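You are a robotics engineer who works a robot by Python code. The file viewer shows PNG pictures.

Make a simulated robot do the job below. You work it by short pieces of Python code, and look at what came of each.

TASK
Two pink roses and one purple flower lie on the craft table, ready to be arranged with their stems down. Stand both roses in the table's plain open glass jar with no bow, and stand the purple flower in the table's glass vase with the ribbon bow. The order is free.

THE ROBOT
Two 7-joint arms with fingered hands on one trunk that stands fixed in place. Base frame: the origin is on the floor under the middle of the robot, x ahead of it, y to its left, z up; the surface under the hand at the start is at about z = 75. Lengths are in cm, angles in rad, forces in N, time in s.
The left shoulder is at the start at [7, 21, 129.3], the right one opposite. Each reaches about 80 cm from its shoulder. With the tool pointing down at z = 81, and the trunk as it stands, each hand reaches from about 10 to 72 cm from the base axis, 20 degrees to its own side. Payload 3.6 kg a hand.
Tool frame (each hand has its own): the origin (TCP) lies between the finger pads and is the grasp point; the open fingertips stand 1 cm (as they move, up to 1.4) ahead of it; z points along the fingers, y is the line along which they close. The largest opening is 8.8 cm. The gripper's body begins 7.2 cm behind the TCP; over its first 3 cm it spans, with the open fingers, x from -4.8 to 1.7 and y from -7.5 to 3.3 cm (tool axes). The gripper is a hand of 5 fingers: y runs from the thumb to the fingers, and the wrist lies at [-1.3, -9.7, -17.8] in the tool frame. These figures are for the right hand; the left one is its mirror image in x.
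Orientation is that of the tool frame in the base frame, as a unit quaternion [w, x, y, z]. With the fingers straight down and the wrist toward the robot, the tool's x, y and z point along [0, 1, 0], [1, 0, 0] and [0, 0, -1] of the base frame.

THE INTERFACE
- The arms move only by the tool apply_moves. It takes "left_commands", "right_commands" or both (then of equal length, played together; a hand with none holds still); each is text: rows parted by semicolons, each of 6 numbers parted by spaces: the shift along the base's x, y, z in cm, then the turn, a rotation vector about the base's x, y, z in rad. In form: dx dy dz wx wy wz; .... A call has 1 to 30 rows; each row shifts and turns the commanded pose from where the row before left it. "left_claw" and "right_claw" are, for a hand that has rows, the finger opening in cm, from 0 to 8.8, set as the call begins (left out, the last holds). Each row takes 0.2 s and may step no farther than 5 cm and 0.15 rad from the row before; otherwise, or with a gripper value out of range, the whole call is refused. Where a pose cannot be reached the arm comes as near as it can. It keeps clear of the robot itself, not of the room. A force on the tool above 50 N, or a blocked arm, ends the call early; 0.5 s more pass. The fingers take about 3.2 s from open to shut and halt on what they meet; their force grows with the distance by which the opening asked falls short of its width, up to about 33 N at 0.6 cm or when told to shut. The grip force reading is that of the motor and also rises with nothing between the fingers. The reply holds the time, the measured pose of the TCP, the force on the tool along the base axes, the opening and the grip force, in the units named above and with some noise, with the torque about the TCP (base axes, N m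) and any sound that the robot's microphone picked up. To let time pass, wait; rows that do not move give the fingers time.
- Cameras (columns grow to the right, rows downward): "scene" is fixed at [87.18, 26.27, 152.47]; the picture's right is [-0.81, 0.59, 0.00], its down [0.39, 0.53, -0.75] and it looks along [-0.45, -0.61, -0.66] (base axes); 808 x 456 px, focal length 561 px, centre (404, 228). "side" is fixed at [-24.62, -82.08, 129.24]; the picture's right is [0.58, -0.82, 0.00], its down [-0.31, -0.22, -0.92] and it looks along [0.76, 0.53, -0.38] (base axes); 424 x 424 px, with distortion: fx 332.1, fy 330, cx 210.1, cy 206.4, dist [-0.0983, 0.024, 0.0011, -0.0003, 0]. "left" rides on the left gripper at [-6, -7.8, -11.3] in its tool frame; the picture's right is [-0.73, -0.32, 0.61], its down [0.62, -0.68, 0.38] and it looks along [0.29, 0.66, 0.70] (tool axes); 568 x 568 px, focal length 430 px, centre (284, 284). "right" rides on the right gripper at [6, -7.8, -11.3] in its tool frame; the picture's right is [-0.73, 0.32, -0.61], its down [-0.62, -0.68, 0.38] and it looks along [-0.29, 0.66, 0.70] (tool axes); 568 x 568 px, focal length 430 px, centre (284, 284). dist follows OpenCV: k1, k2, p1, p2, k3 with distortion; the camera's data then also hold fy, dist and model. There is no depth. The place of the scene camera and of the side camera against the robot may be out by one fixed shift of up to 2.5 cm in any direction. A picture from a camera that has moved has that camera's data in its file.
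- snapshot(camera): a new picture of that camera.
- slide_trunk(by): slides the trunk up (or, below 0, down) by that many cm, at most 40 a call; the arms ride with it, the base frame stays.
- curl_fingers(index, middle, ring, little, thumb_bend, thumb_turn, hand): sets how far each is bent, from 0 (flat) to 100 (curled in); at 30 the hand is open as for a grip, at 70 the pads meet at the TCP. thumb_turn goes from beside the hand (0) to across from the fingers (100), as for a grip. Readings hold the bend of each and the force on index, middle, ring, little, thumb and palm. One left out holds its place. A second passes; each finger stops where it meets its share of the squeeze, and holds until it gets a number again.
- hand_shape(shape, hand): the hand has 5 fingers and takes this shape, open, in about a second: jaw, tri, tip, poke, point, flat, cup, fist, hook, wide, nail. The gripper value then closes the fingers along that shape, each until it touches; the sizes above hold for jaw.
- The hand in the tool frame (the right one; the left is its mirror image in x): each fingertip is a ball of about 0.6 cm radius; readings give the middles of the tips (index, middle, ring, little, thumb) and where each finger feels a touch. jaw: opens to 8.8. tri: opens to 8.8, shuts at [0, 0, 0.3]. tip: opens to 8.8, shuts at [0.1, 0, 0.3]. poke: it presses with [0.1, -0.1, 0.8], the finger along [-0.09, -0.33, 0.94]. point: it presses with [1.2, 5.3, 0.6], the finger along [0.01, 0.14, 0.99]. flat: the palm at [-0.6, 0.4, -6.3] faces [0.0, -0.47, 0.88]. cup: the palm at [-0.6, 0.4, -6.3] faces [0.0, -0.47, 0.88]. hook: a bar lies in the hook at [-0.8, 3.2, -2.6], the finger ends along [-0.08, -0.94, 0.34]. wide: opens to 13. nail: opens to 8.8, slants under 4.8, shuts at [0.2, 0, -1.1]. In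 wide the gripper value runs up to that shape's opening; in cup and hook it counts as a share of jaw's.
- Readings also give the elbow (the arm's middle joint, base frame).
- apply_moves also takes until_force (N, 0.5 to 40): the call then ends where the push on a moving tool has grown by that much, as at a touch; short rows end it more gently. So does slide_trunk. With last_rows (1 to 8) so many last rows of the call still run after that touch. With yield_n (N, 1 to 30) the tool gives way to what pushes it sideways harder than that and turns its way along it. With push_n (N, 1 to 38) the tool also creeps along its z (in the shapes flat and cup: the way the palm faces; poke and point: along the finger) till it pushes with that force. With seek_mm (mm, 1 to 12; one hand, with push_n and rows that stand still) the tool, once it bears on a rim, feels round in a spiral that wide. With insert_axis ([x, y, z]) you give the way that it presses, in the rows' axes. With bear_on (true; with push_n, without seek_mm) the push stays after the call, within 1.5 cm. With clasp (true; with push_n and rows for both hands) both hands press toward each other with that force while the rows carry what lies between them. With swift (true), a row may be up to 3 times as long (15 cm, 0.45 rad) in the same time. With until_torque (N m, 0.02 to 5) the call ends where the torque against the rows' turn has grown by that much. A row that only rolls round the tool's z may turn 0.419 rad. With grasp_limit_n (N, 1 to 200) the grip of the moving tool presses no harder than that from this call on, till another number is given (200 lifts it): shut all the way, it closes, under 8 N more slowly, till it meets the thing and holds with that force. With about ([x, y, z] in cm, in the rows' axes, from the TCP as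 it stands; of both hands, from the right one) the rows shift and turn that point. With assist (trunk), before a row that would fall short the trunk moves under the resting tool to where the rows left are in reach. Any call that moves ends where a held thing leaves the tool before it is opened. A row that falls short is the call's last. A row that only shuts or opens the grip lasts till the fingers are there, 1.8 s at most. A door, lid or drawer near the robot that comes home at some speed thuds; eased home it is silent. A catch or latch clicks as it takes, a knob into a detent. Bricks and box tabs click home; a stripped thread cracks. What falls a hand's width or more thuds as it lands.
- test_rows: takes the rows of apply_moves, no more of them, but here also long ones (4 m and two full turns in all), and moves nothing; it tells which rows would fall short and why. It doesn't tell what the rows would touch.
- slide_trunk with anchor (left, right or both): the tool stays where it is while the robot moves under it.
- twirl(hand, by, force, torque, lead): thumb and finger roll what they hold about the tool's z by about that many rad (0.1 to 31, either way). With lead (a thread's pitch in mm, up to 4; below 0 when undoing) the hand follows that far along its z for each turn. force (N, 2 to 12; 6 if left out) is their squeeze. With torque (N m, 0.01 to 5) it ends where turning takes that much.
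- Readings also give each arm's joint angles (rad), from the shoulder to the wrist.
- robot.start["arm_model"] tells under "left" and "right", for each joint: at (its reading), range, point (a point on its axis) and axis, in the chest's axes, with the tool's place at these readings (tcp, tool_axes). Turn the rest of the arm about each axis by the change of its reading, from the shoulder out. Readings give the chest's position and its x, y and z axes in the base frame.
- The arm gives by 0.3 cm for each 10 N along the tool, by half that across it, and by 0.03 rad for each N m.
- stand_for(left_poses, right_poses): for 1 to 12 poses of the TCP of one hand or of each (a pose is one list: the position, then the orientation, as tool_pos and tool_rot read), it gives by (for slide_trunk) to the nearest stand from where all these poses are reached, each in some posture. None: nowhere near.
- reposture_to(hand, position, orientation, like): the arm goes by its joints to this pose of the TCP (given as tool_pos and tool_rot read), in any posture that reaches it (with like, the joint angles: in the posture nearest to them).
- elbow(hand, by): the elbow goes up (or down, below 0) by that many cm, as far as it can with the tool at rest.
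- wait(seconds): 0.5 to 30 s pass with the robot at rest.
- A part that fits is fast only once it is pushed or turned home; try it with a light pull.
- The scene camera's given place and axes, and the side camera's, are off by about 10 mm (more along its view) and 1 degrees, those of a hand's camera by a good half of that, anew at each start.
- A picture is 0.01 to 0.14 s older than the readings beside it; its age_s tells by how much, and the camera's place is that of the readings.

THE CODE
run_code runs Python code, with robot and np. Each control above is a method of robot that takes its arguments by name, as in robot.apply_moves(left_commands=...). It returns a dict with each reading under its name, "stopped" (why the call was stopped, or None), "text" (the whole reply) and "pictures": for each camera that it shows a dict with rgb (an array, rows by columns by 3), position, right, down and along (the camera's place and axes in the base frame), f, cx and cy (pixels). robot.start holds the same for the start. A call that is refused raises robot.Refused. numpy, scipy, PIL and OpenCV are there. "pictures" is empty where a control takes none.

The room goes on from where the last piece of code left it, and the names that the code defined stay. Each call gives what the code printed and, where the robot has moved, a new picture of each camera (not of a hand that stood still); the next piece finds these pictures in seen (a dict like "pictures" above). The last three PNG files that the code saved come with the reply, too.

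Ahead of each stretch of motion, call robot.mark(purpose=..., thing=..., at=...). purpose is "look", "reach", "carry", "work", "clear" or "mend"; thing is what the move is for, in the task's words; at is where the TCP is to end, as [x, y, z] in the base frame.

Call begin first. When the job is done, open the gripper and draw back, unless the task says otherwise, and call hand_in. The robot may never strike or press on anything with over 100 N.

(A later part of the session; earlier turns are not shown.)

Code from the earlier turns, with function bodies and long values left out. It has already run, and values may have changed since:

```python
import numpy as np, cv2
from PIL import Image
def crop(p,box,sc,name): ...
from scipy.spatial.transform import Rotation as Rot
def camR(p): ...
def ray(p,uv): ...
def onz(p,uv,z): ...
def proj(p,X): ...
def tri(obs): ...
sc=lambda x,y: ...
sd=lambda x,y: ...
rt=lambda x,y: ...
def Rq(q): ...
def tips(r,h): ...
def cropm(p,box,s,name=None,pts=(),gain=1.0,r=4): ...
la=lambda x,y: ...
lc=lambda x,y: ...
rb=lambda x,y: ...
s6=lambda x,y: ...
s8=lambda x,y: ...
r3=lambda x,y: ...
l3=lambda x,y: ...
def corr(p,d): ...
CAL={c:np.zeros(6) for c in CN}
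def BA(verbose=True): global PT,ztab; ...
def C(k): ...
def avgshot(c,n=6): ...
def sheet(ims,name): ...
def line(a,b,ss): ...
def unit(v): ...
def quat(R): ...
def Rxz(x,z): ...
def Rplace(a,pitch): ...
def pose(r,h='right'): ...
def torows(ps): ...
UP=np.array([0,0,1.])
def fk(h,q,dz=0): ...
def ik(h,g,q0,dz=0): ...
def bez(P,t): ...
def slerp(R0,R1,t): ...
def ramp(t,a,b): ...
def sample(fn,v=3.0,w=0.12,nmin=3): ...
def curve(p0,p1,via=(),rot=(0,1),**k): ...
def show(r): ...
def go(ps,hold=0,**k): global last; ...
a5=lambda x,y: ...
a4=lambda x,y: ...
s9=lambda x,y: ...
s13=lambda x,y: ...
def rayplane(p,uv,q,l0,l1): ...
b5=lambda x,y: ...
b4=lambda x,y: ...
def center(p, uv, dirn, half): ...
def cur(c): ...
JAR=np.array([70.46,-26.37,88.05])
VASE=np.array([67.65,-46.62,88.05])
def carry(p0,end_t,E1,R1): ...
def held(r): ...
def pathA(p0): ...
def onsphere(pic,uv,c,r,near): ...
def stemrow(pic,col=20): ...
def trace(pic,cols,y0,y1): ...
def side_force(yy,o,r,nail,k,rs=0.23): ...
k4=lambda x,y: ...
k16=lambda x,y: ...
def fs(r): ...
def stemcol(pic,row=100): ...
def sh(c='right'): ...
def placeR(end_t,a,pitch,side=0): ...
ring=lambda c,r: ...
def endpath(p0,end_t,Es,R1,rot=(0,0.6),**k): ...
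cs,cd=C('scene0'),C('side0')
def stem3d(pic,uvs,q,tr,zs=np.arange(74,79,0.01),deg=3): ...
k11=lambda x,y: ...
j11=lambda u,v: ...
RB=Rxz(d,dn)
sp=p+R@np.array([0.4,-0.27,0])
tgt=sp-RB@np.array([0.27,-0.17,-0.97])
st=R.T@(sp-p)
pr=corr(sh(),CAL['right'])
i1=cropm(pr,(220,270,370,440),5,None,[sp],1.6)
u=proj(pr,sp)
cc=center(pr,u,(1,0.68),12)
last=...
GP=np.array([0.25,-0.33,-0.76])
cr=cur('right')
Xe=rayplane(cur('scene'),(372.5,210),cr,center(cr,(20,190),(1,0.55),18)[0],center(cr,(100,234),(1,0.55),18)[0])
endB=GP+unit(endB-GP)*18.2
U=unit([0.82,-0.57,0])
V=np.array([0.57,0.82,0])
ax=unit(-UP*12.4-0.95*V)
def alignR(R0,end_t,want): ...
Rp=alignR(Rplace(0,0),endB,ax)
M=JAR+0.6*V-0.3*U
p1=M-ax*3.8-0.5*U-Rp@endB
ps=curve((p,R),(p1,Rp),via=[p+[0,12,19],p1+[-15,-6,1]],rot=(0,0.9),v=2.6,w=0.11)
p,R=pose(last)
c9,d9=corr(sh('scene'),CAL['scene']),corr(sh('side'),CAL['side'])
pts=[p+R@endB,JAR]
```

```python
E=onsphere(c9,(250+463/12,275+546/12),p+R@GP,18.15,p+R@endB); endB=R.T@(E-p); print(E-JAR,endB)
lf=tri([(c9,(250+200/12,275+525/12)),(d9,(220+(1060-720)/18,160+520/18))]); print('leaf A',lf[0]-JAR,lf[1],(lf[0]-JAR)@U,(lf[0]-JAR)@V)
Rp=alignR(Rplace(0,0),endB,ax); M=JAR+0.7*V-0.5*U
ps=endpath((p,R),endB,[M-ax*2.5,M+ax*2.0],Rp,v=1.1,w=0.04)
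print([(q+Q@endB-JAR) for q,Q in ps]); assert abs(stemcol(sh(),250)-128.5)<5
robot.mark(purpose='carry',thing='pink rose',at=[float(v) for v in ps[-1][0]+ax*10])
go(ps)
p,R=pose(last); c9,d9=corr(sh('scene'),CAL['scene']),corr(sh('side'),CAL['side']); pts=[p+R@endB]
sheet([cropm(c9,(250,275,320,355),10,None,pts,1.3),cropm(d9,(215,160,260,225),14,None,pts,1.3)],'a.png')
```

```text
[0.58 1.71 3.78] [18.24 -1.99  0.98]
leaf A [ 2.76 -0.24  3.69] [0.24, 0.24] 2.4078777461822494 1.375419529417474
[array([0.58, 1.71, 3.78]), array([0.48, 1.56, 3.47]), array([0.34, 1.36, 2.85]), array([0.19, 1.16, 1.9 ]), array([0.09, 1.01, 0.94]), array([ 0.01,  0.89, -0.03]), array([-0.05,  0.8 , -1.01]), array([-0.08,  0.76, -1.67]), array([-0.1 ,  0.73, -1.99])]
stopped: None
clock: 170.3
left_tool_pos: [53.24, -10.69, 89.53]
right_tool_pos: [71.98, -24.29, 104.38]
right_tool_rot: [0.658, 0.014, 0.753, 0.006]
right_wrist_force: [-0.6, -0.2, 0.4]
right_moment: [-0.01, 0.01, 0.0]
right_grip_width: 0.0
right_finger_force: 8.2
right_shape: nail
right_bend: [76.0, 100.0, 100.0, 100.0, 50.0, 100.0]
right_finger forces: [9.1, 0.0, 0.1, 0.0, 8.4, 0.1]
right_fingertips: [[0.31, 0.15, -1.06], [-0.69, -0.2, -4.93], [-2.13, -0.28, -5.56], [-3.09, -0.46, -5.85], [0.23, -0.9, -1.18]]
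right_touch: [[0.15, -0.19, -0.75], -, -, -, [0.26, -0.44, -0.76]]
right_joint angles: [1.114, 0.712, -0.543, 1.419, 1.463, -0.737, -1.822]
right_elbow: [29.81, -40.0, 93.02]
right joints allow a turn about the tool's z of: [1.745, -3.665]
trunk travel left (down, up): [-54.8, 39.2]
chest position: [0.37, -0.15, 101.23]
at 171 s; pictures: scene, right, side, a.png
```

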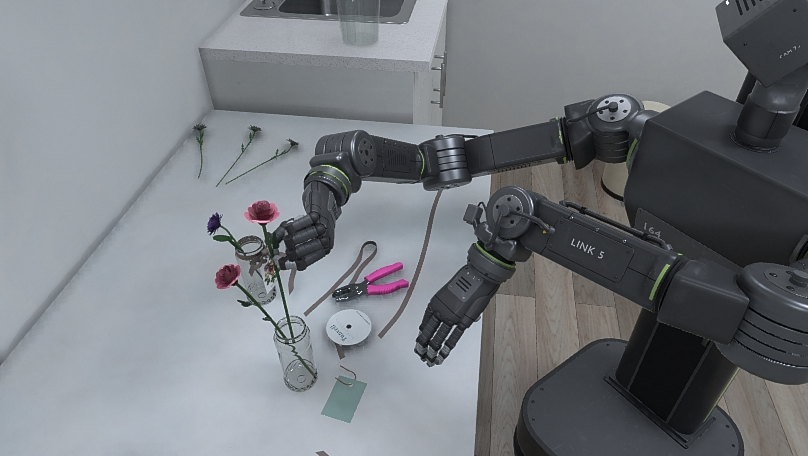

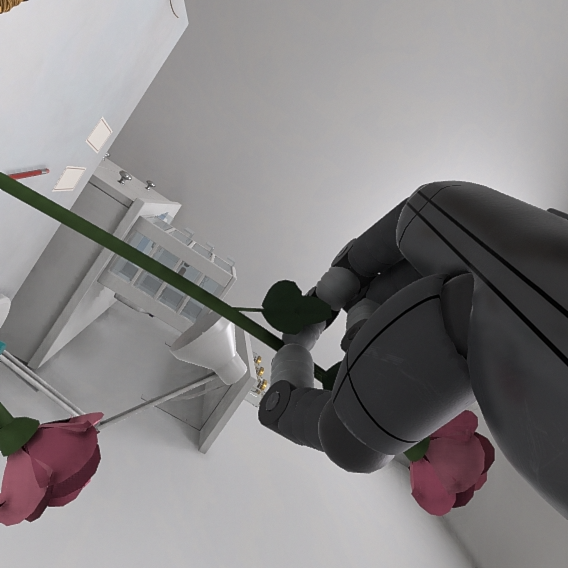

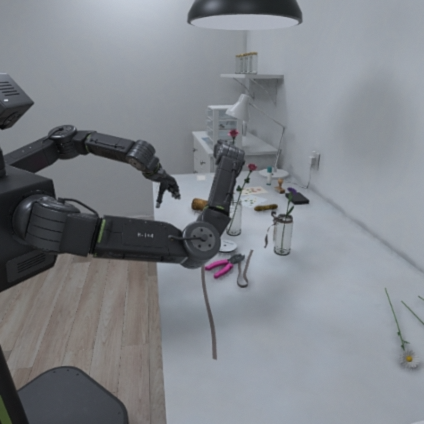

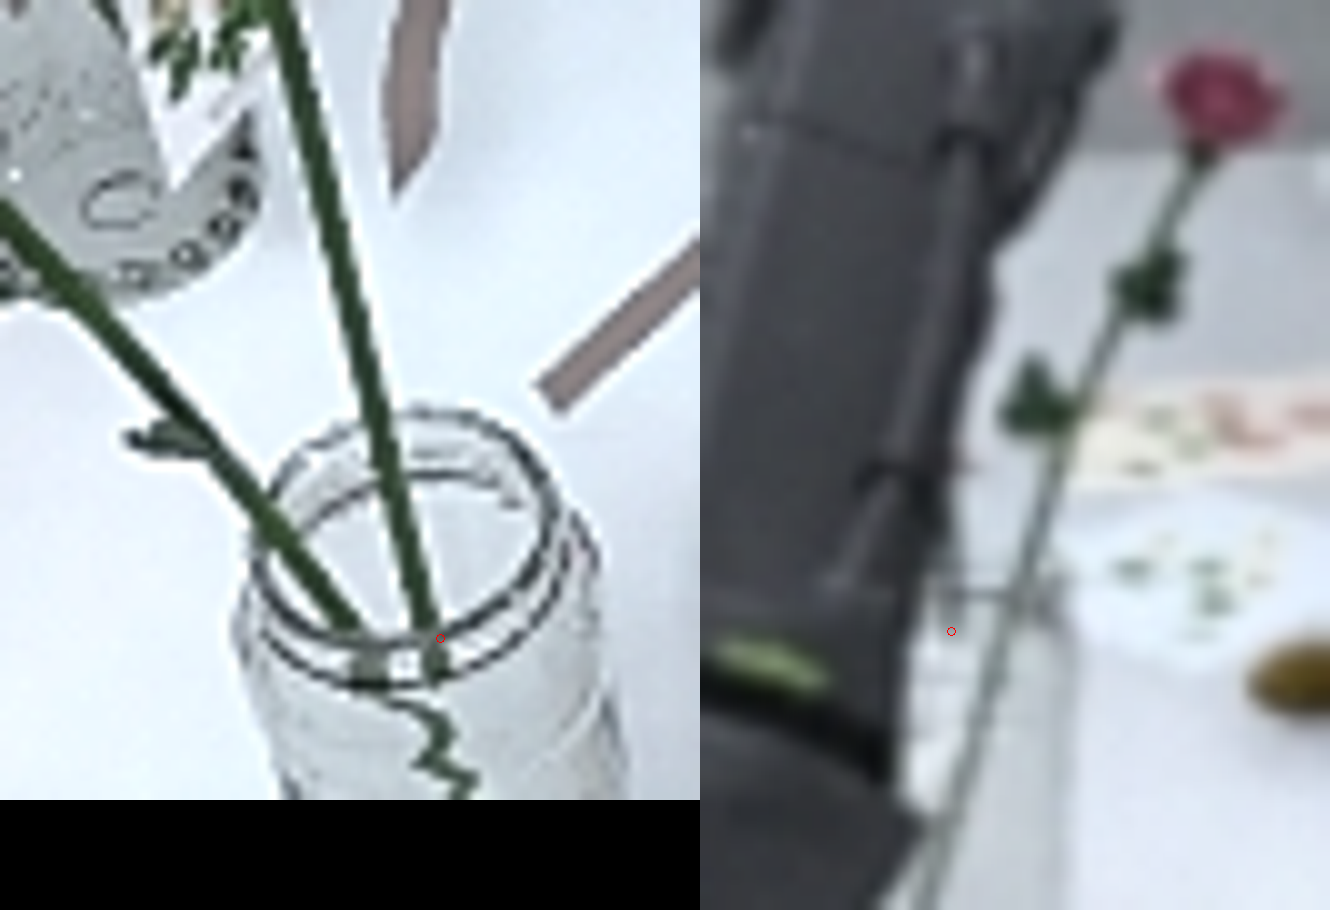

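```python
ax2=unit(-UP*12.4-0.65*V); Rp2=alignR(Rplace(0,0),endB,ax2); J0=np.array([*JAR[:2],0])
ps=endpath((p,R),endB,[J0+0.7*V-0.1*U+UP*82,J0+0.7*V+UP*78.5,J0+0.25*V-0.1*U+UP*76.1],Rp2,rot=(0,0.7),v=1.2,w=0.04)
robot.mark(purpose='carry',thing='pink rose',at=[float(v) for v in ps[-1][0]])
go(ps); Image.fromarray(sh()['rgb']).save('a.png')
robot.mark(purpose='clear',thing='pink rose',at=[float(v) for v in ps[-1][0]])
last=robot.apply_moves(right_commands='0 0 0 0 0 0',right_claw=4.7); fs(last)
```

```text
stopped: None
clock: 173.2
left_tool_pos: [53.24, -10.7, 89.53]
right_tool_pos: [71.71, -24.87, 94.46]
right_tool_rot: [0.661, 0.018, 0.75, 0.012]
right_wrist_force: [-0.8, 0.0, -0.2]
right_moment: [0.0, 0.0, 0.05]
right_grip_width: 0.0
right_finger_force: 8.9
right_shape: nail
right_bend: [76.0, 100.0, 100.0, 100.0, 50.0, 100.0]
right_finger forces: [9.3, 0.0, 0.0, 0.1, 8.6, 0.1]
right_fingertips: [[0.31, 0.15, -1.06], [-0.69, -0.2, -4.93], [-2.13, -0.28, -5.56], [-3.09, -0.46, -5.85], [0.18, -0.9, -1.21]]
right_touch: [[0.23, -0.23, -0.65], -, -, -, [0.33, -0.48, -0.71]]
right_joint angles: [0.859, 0.705, -0.473, 1.436, 1.573, -0.602, -2.058]
right_elbow: [26.97, -39.91, 87.25]
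right joints allow a turn about the tool's z of: [1.92, -2.618]
trunk travel left (down, up): [-54.8, 39.2]
chest position: [0.37, -0.15, 101.23]
175.2 None 0.1 [0.0, 0.0, 0.0, 0.1, 0.0, 0.0] [[0.06, 3.01, -0.96], [-0.03, -2.93, -1.14]] None
at 175 s; pictures: scene, right, side, a.png
```

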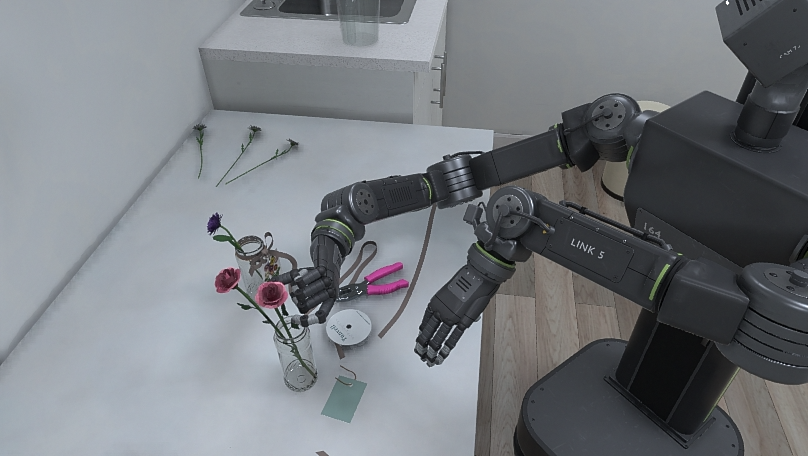

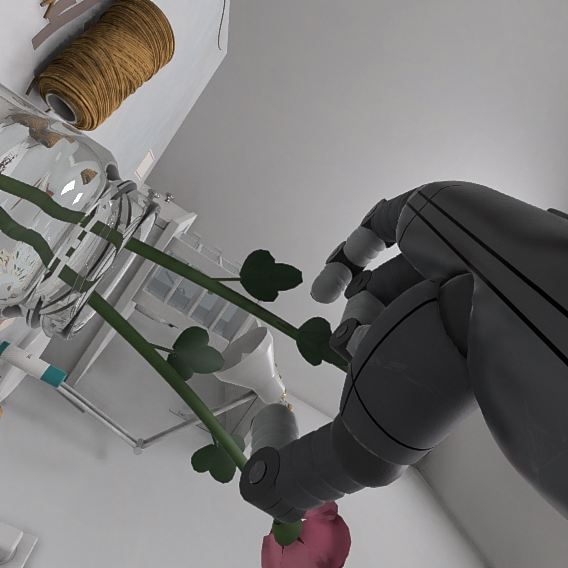

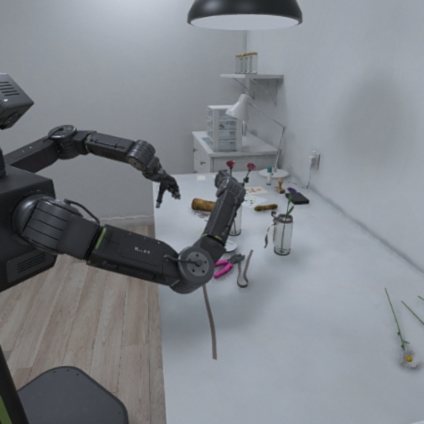

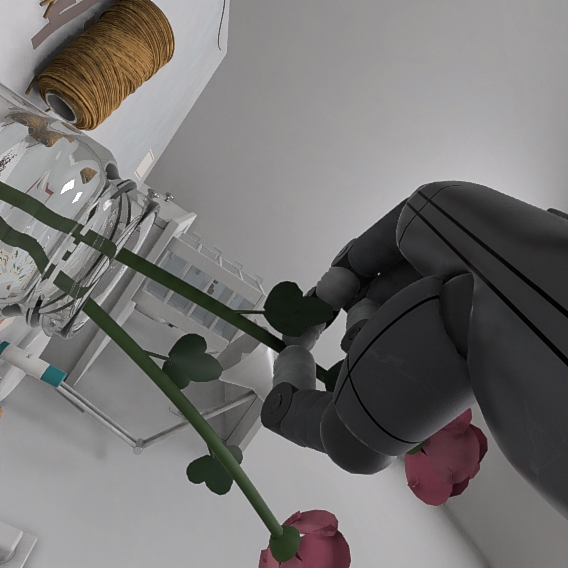

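```python
p,R=pose(last); pe=p+[-16,-3,9]
robot.mark(purpose='clear',thing='pink rose',at=[float(v) for v in pe])
ps=curve((p,R),(pe,R),via=[p+[-8,-0.5,1.5]],v=2.2)
go(ps[:4]); go([pose(last)]+ps[4:],right_claw=8.8)
last=robot.wait(seconds=2)
f1,f2=corr(avgshot('scene',4),CAL['scene']),corr(avgshot('side',4),CAL['side'])
sheet([cropm(cs,(180,110,480,440),3,None,[],1.15),cropm(f1,(180,110,480,440),3,None,[],1.15)],'a.png')
cropm(f2,(170,140,330,380),6,'b.png',[],1.3)
Image.fromarray(sh('left')['rgb']).resize((1136,1136)).save('c.png')
```

```text
stopped: None
clock: 176.6
left_tool_pos: [53.26, -10.69, 89.52]
right_tool_pos: [67.94, -25.27, 95.51]
right_tool_rot: [0.661, 0.019, 0.75, 0.012]
right_wrist_force: [0.0, 0.1, 0.1]
right_moment: [0.01, -0.02, -0.01]
right_grip_width: 4.69
right_finger_force: 0.0
right_shape: nail
right_bend: [55.0, 93.0, 95.0, 96.0, 38.0, 100.0]
right_finger forces: [0.0, 0.0, 0.1, 0.1, 0.0, 0.0]
right_fingertips: [[0.06, 3.01, -0.96], [-0.76, -0.39, -4.02], [-2.1, -0.62, -4.61], [-3.13, -0.7, -5.24], [-0.03, -2.93, -1.14]]
right_joint angles: [0.775, 0.822, -0.447, 1.635, 1.508, -0.576, -1.887]
right_elbow: [23.95, -42.75, 87.3]
right joints allow a turn about the tool's z of: [2.618, -2.443]
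trunk travel left (down, up): [-54.8, 39.2]
chest position: [0.36, -0.15, 101.23]
stopped: None
clock: 178.9
left_tool_pos: [53.24, -10.69, 89.53]
right_tool_pos: [55.64, -27.78, 103.31]
right_tool_rot: [0.662, 0.018, 0.749, 0.013]
right_wrist_force: [-0.3, -1.3, -0.3]
right_moment: [0.0, 0.03, -0.05]
right_grip_width: 8.2
right_finger_force: 0.1
right_shape: nail
right_bend: [30.0, 93.0, 95.0, 96.0, 34.0, 98.0]
right_finger forces: [0.0, 0.1, 0.0, 0.0, 0.0, 0.0]
right_fingertips: [[-0.01, 4.87, 0.09], [-0.76, -0.39, -4.02], [-2.1, -0.62, -4.61], [-3.13, -0.7, -5.24], [0.01, -4.92, 0.11]]
right_joint angles: [0.546, 1.265, -0.197, 2.087, 1.566, -0.518, -1.508]
right_elbow: [14.36, -50.25, 94.21]
right joints allow a turn about the tool's z of: [1.745, -2.618]
trunk travel left (down, up): [-54.8, 39.2]
chest position: [0.2, -0.23, 101.09]
at 183 s; pictures: scene, right, side, a.png, b.png, c.png
```

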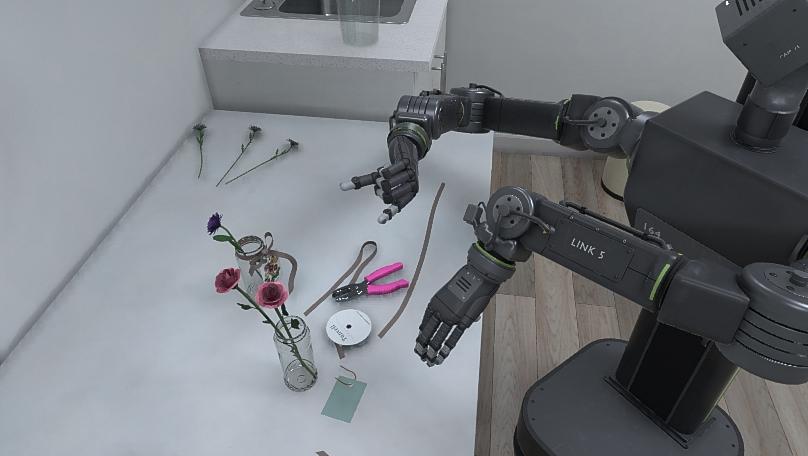

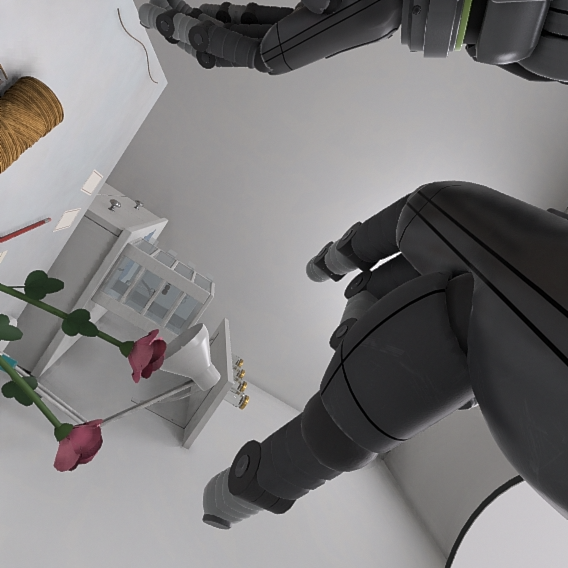

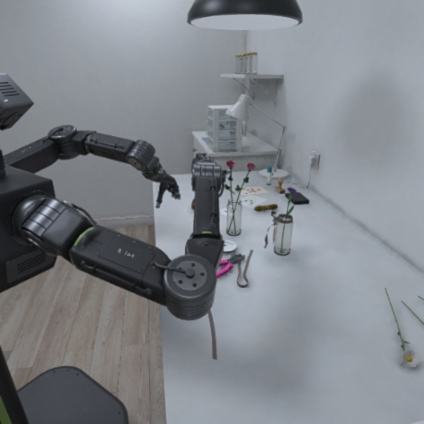

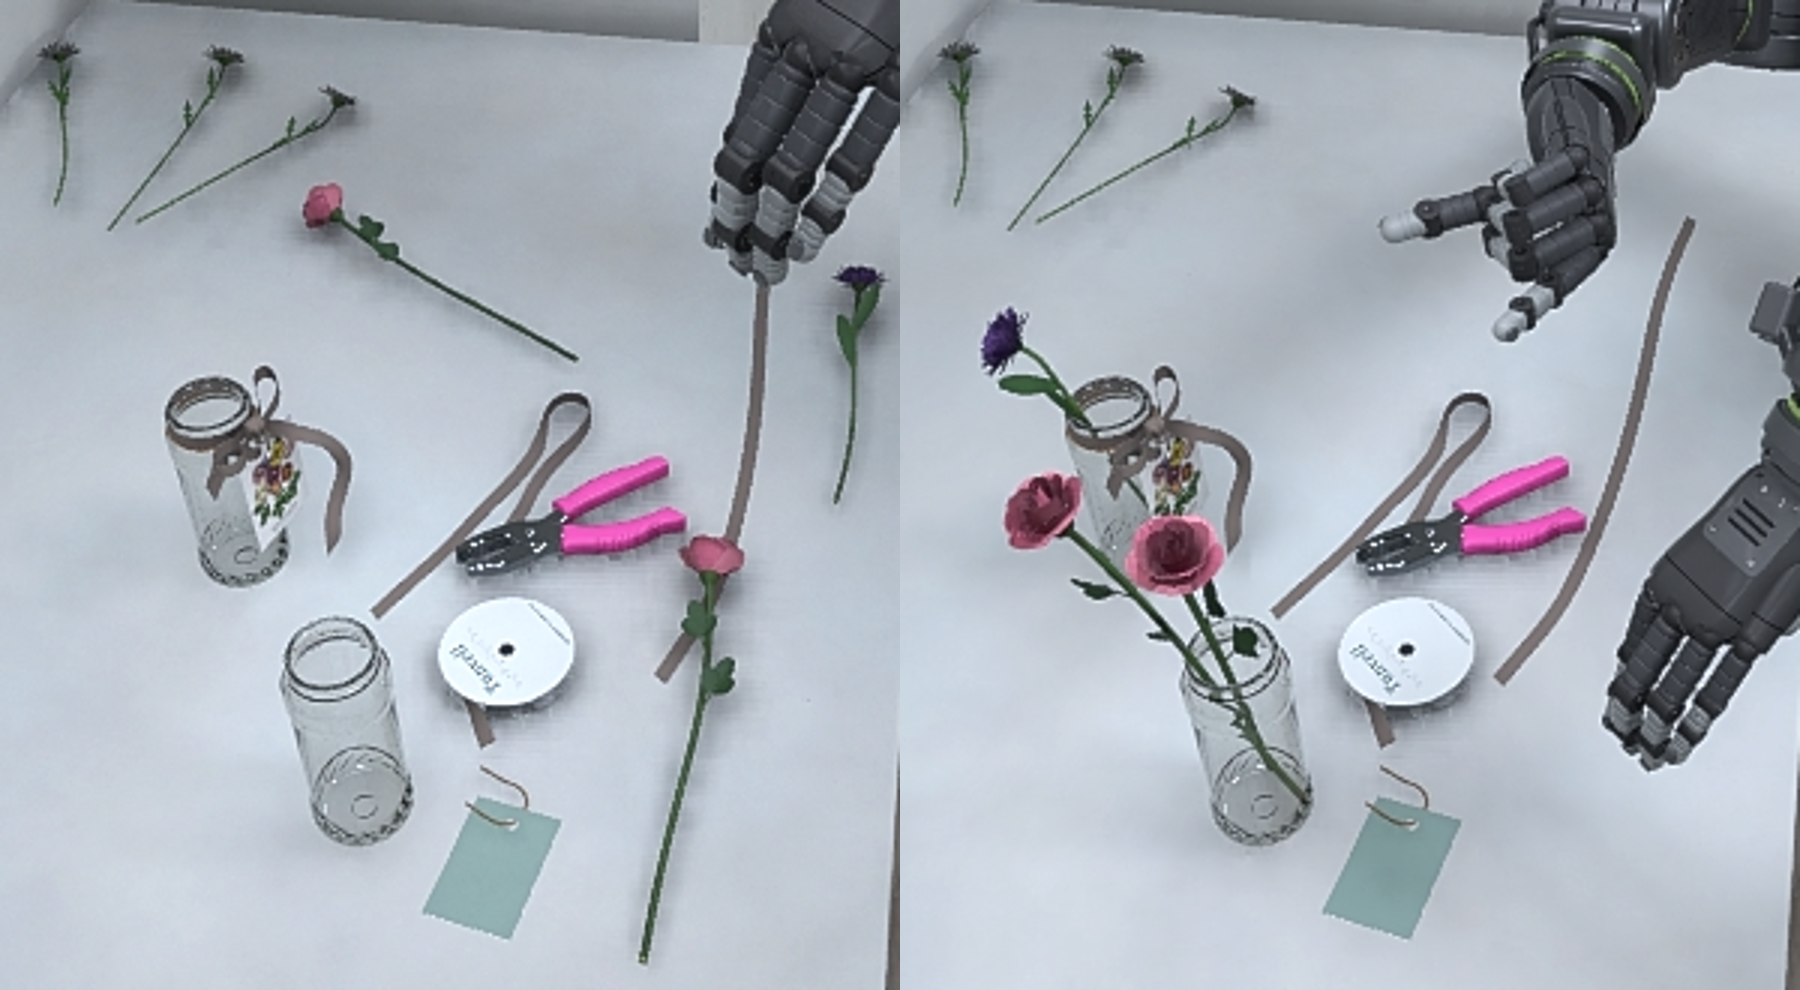

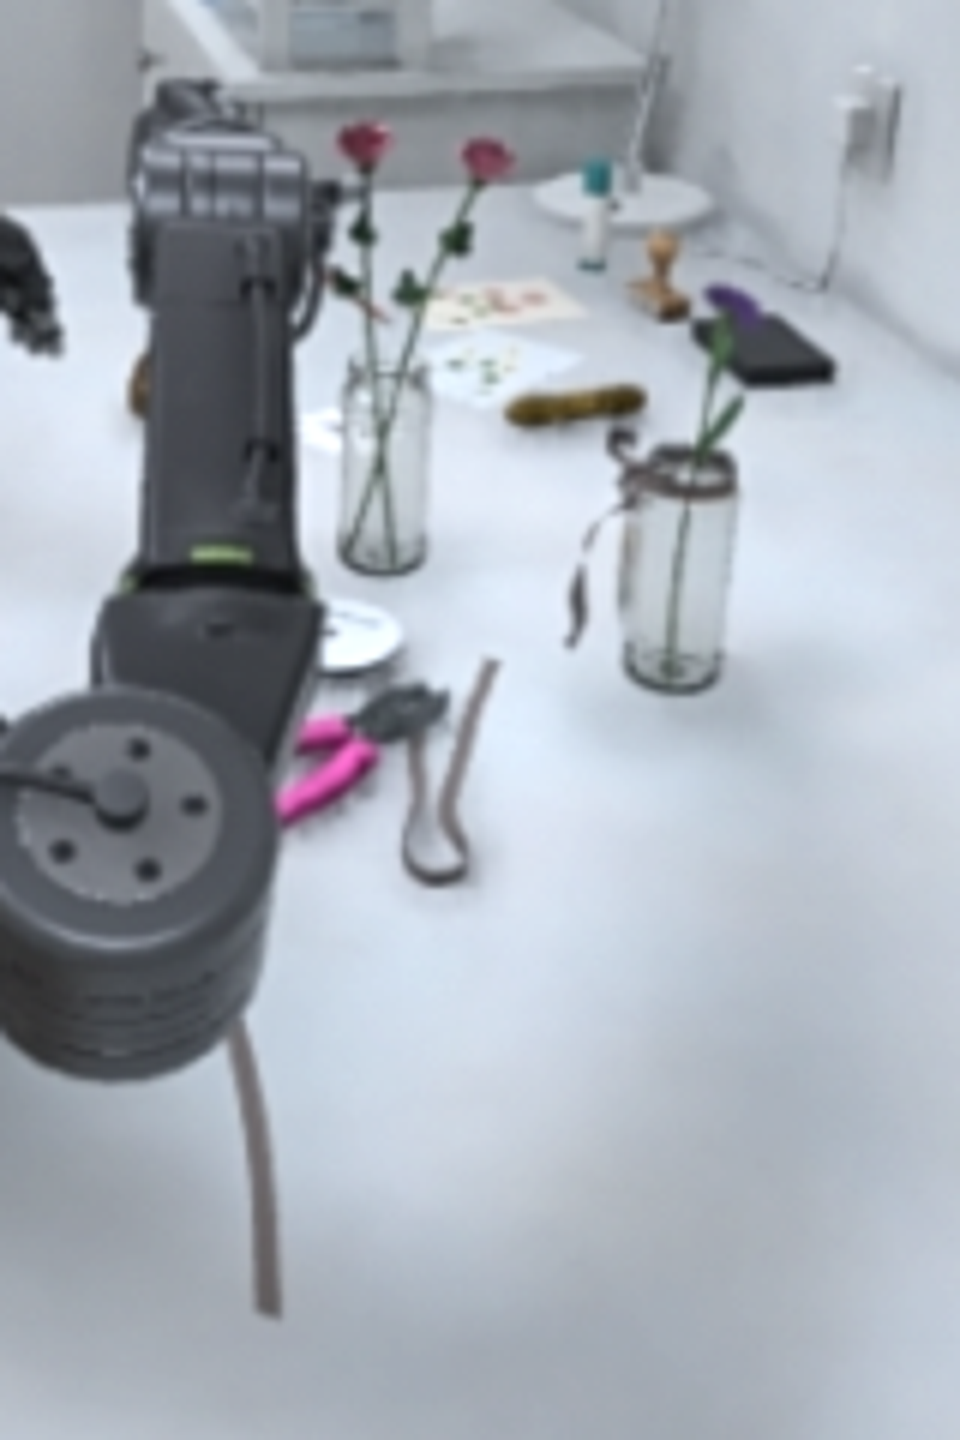

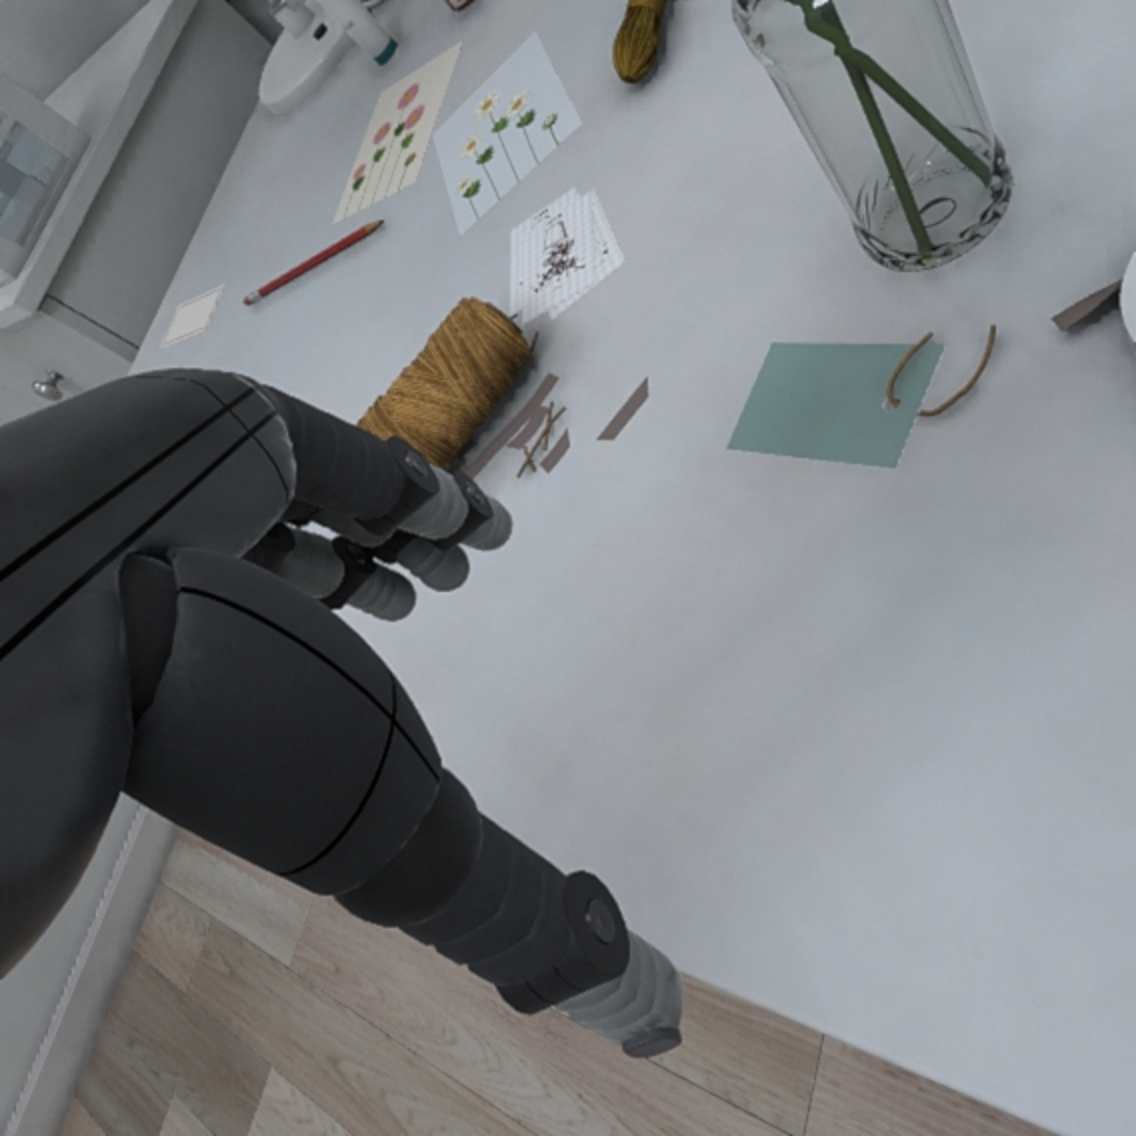

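Request:
hand_in()

```text
Handed in.
```

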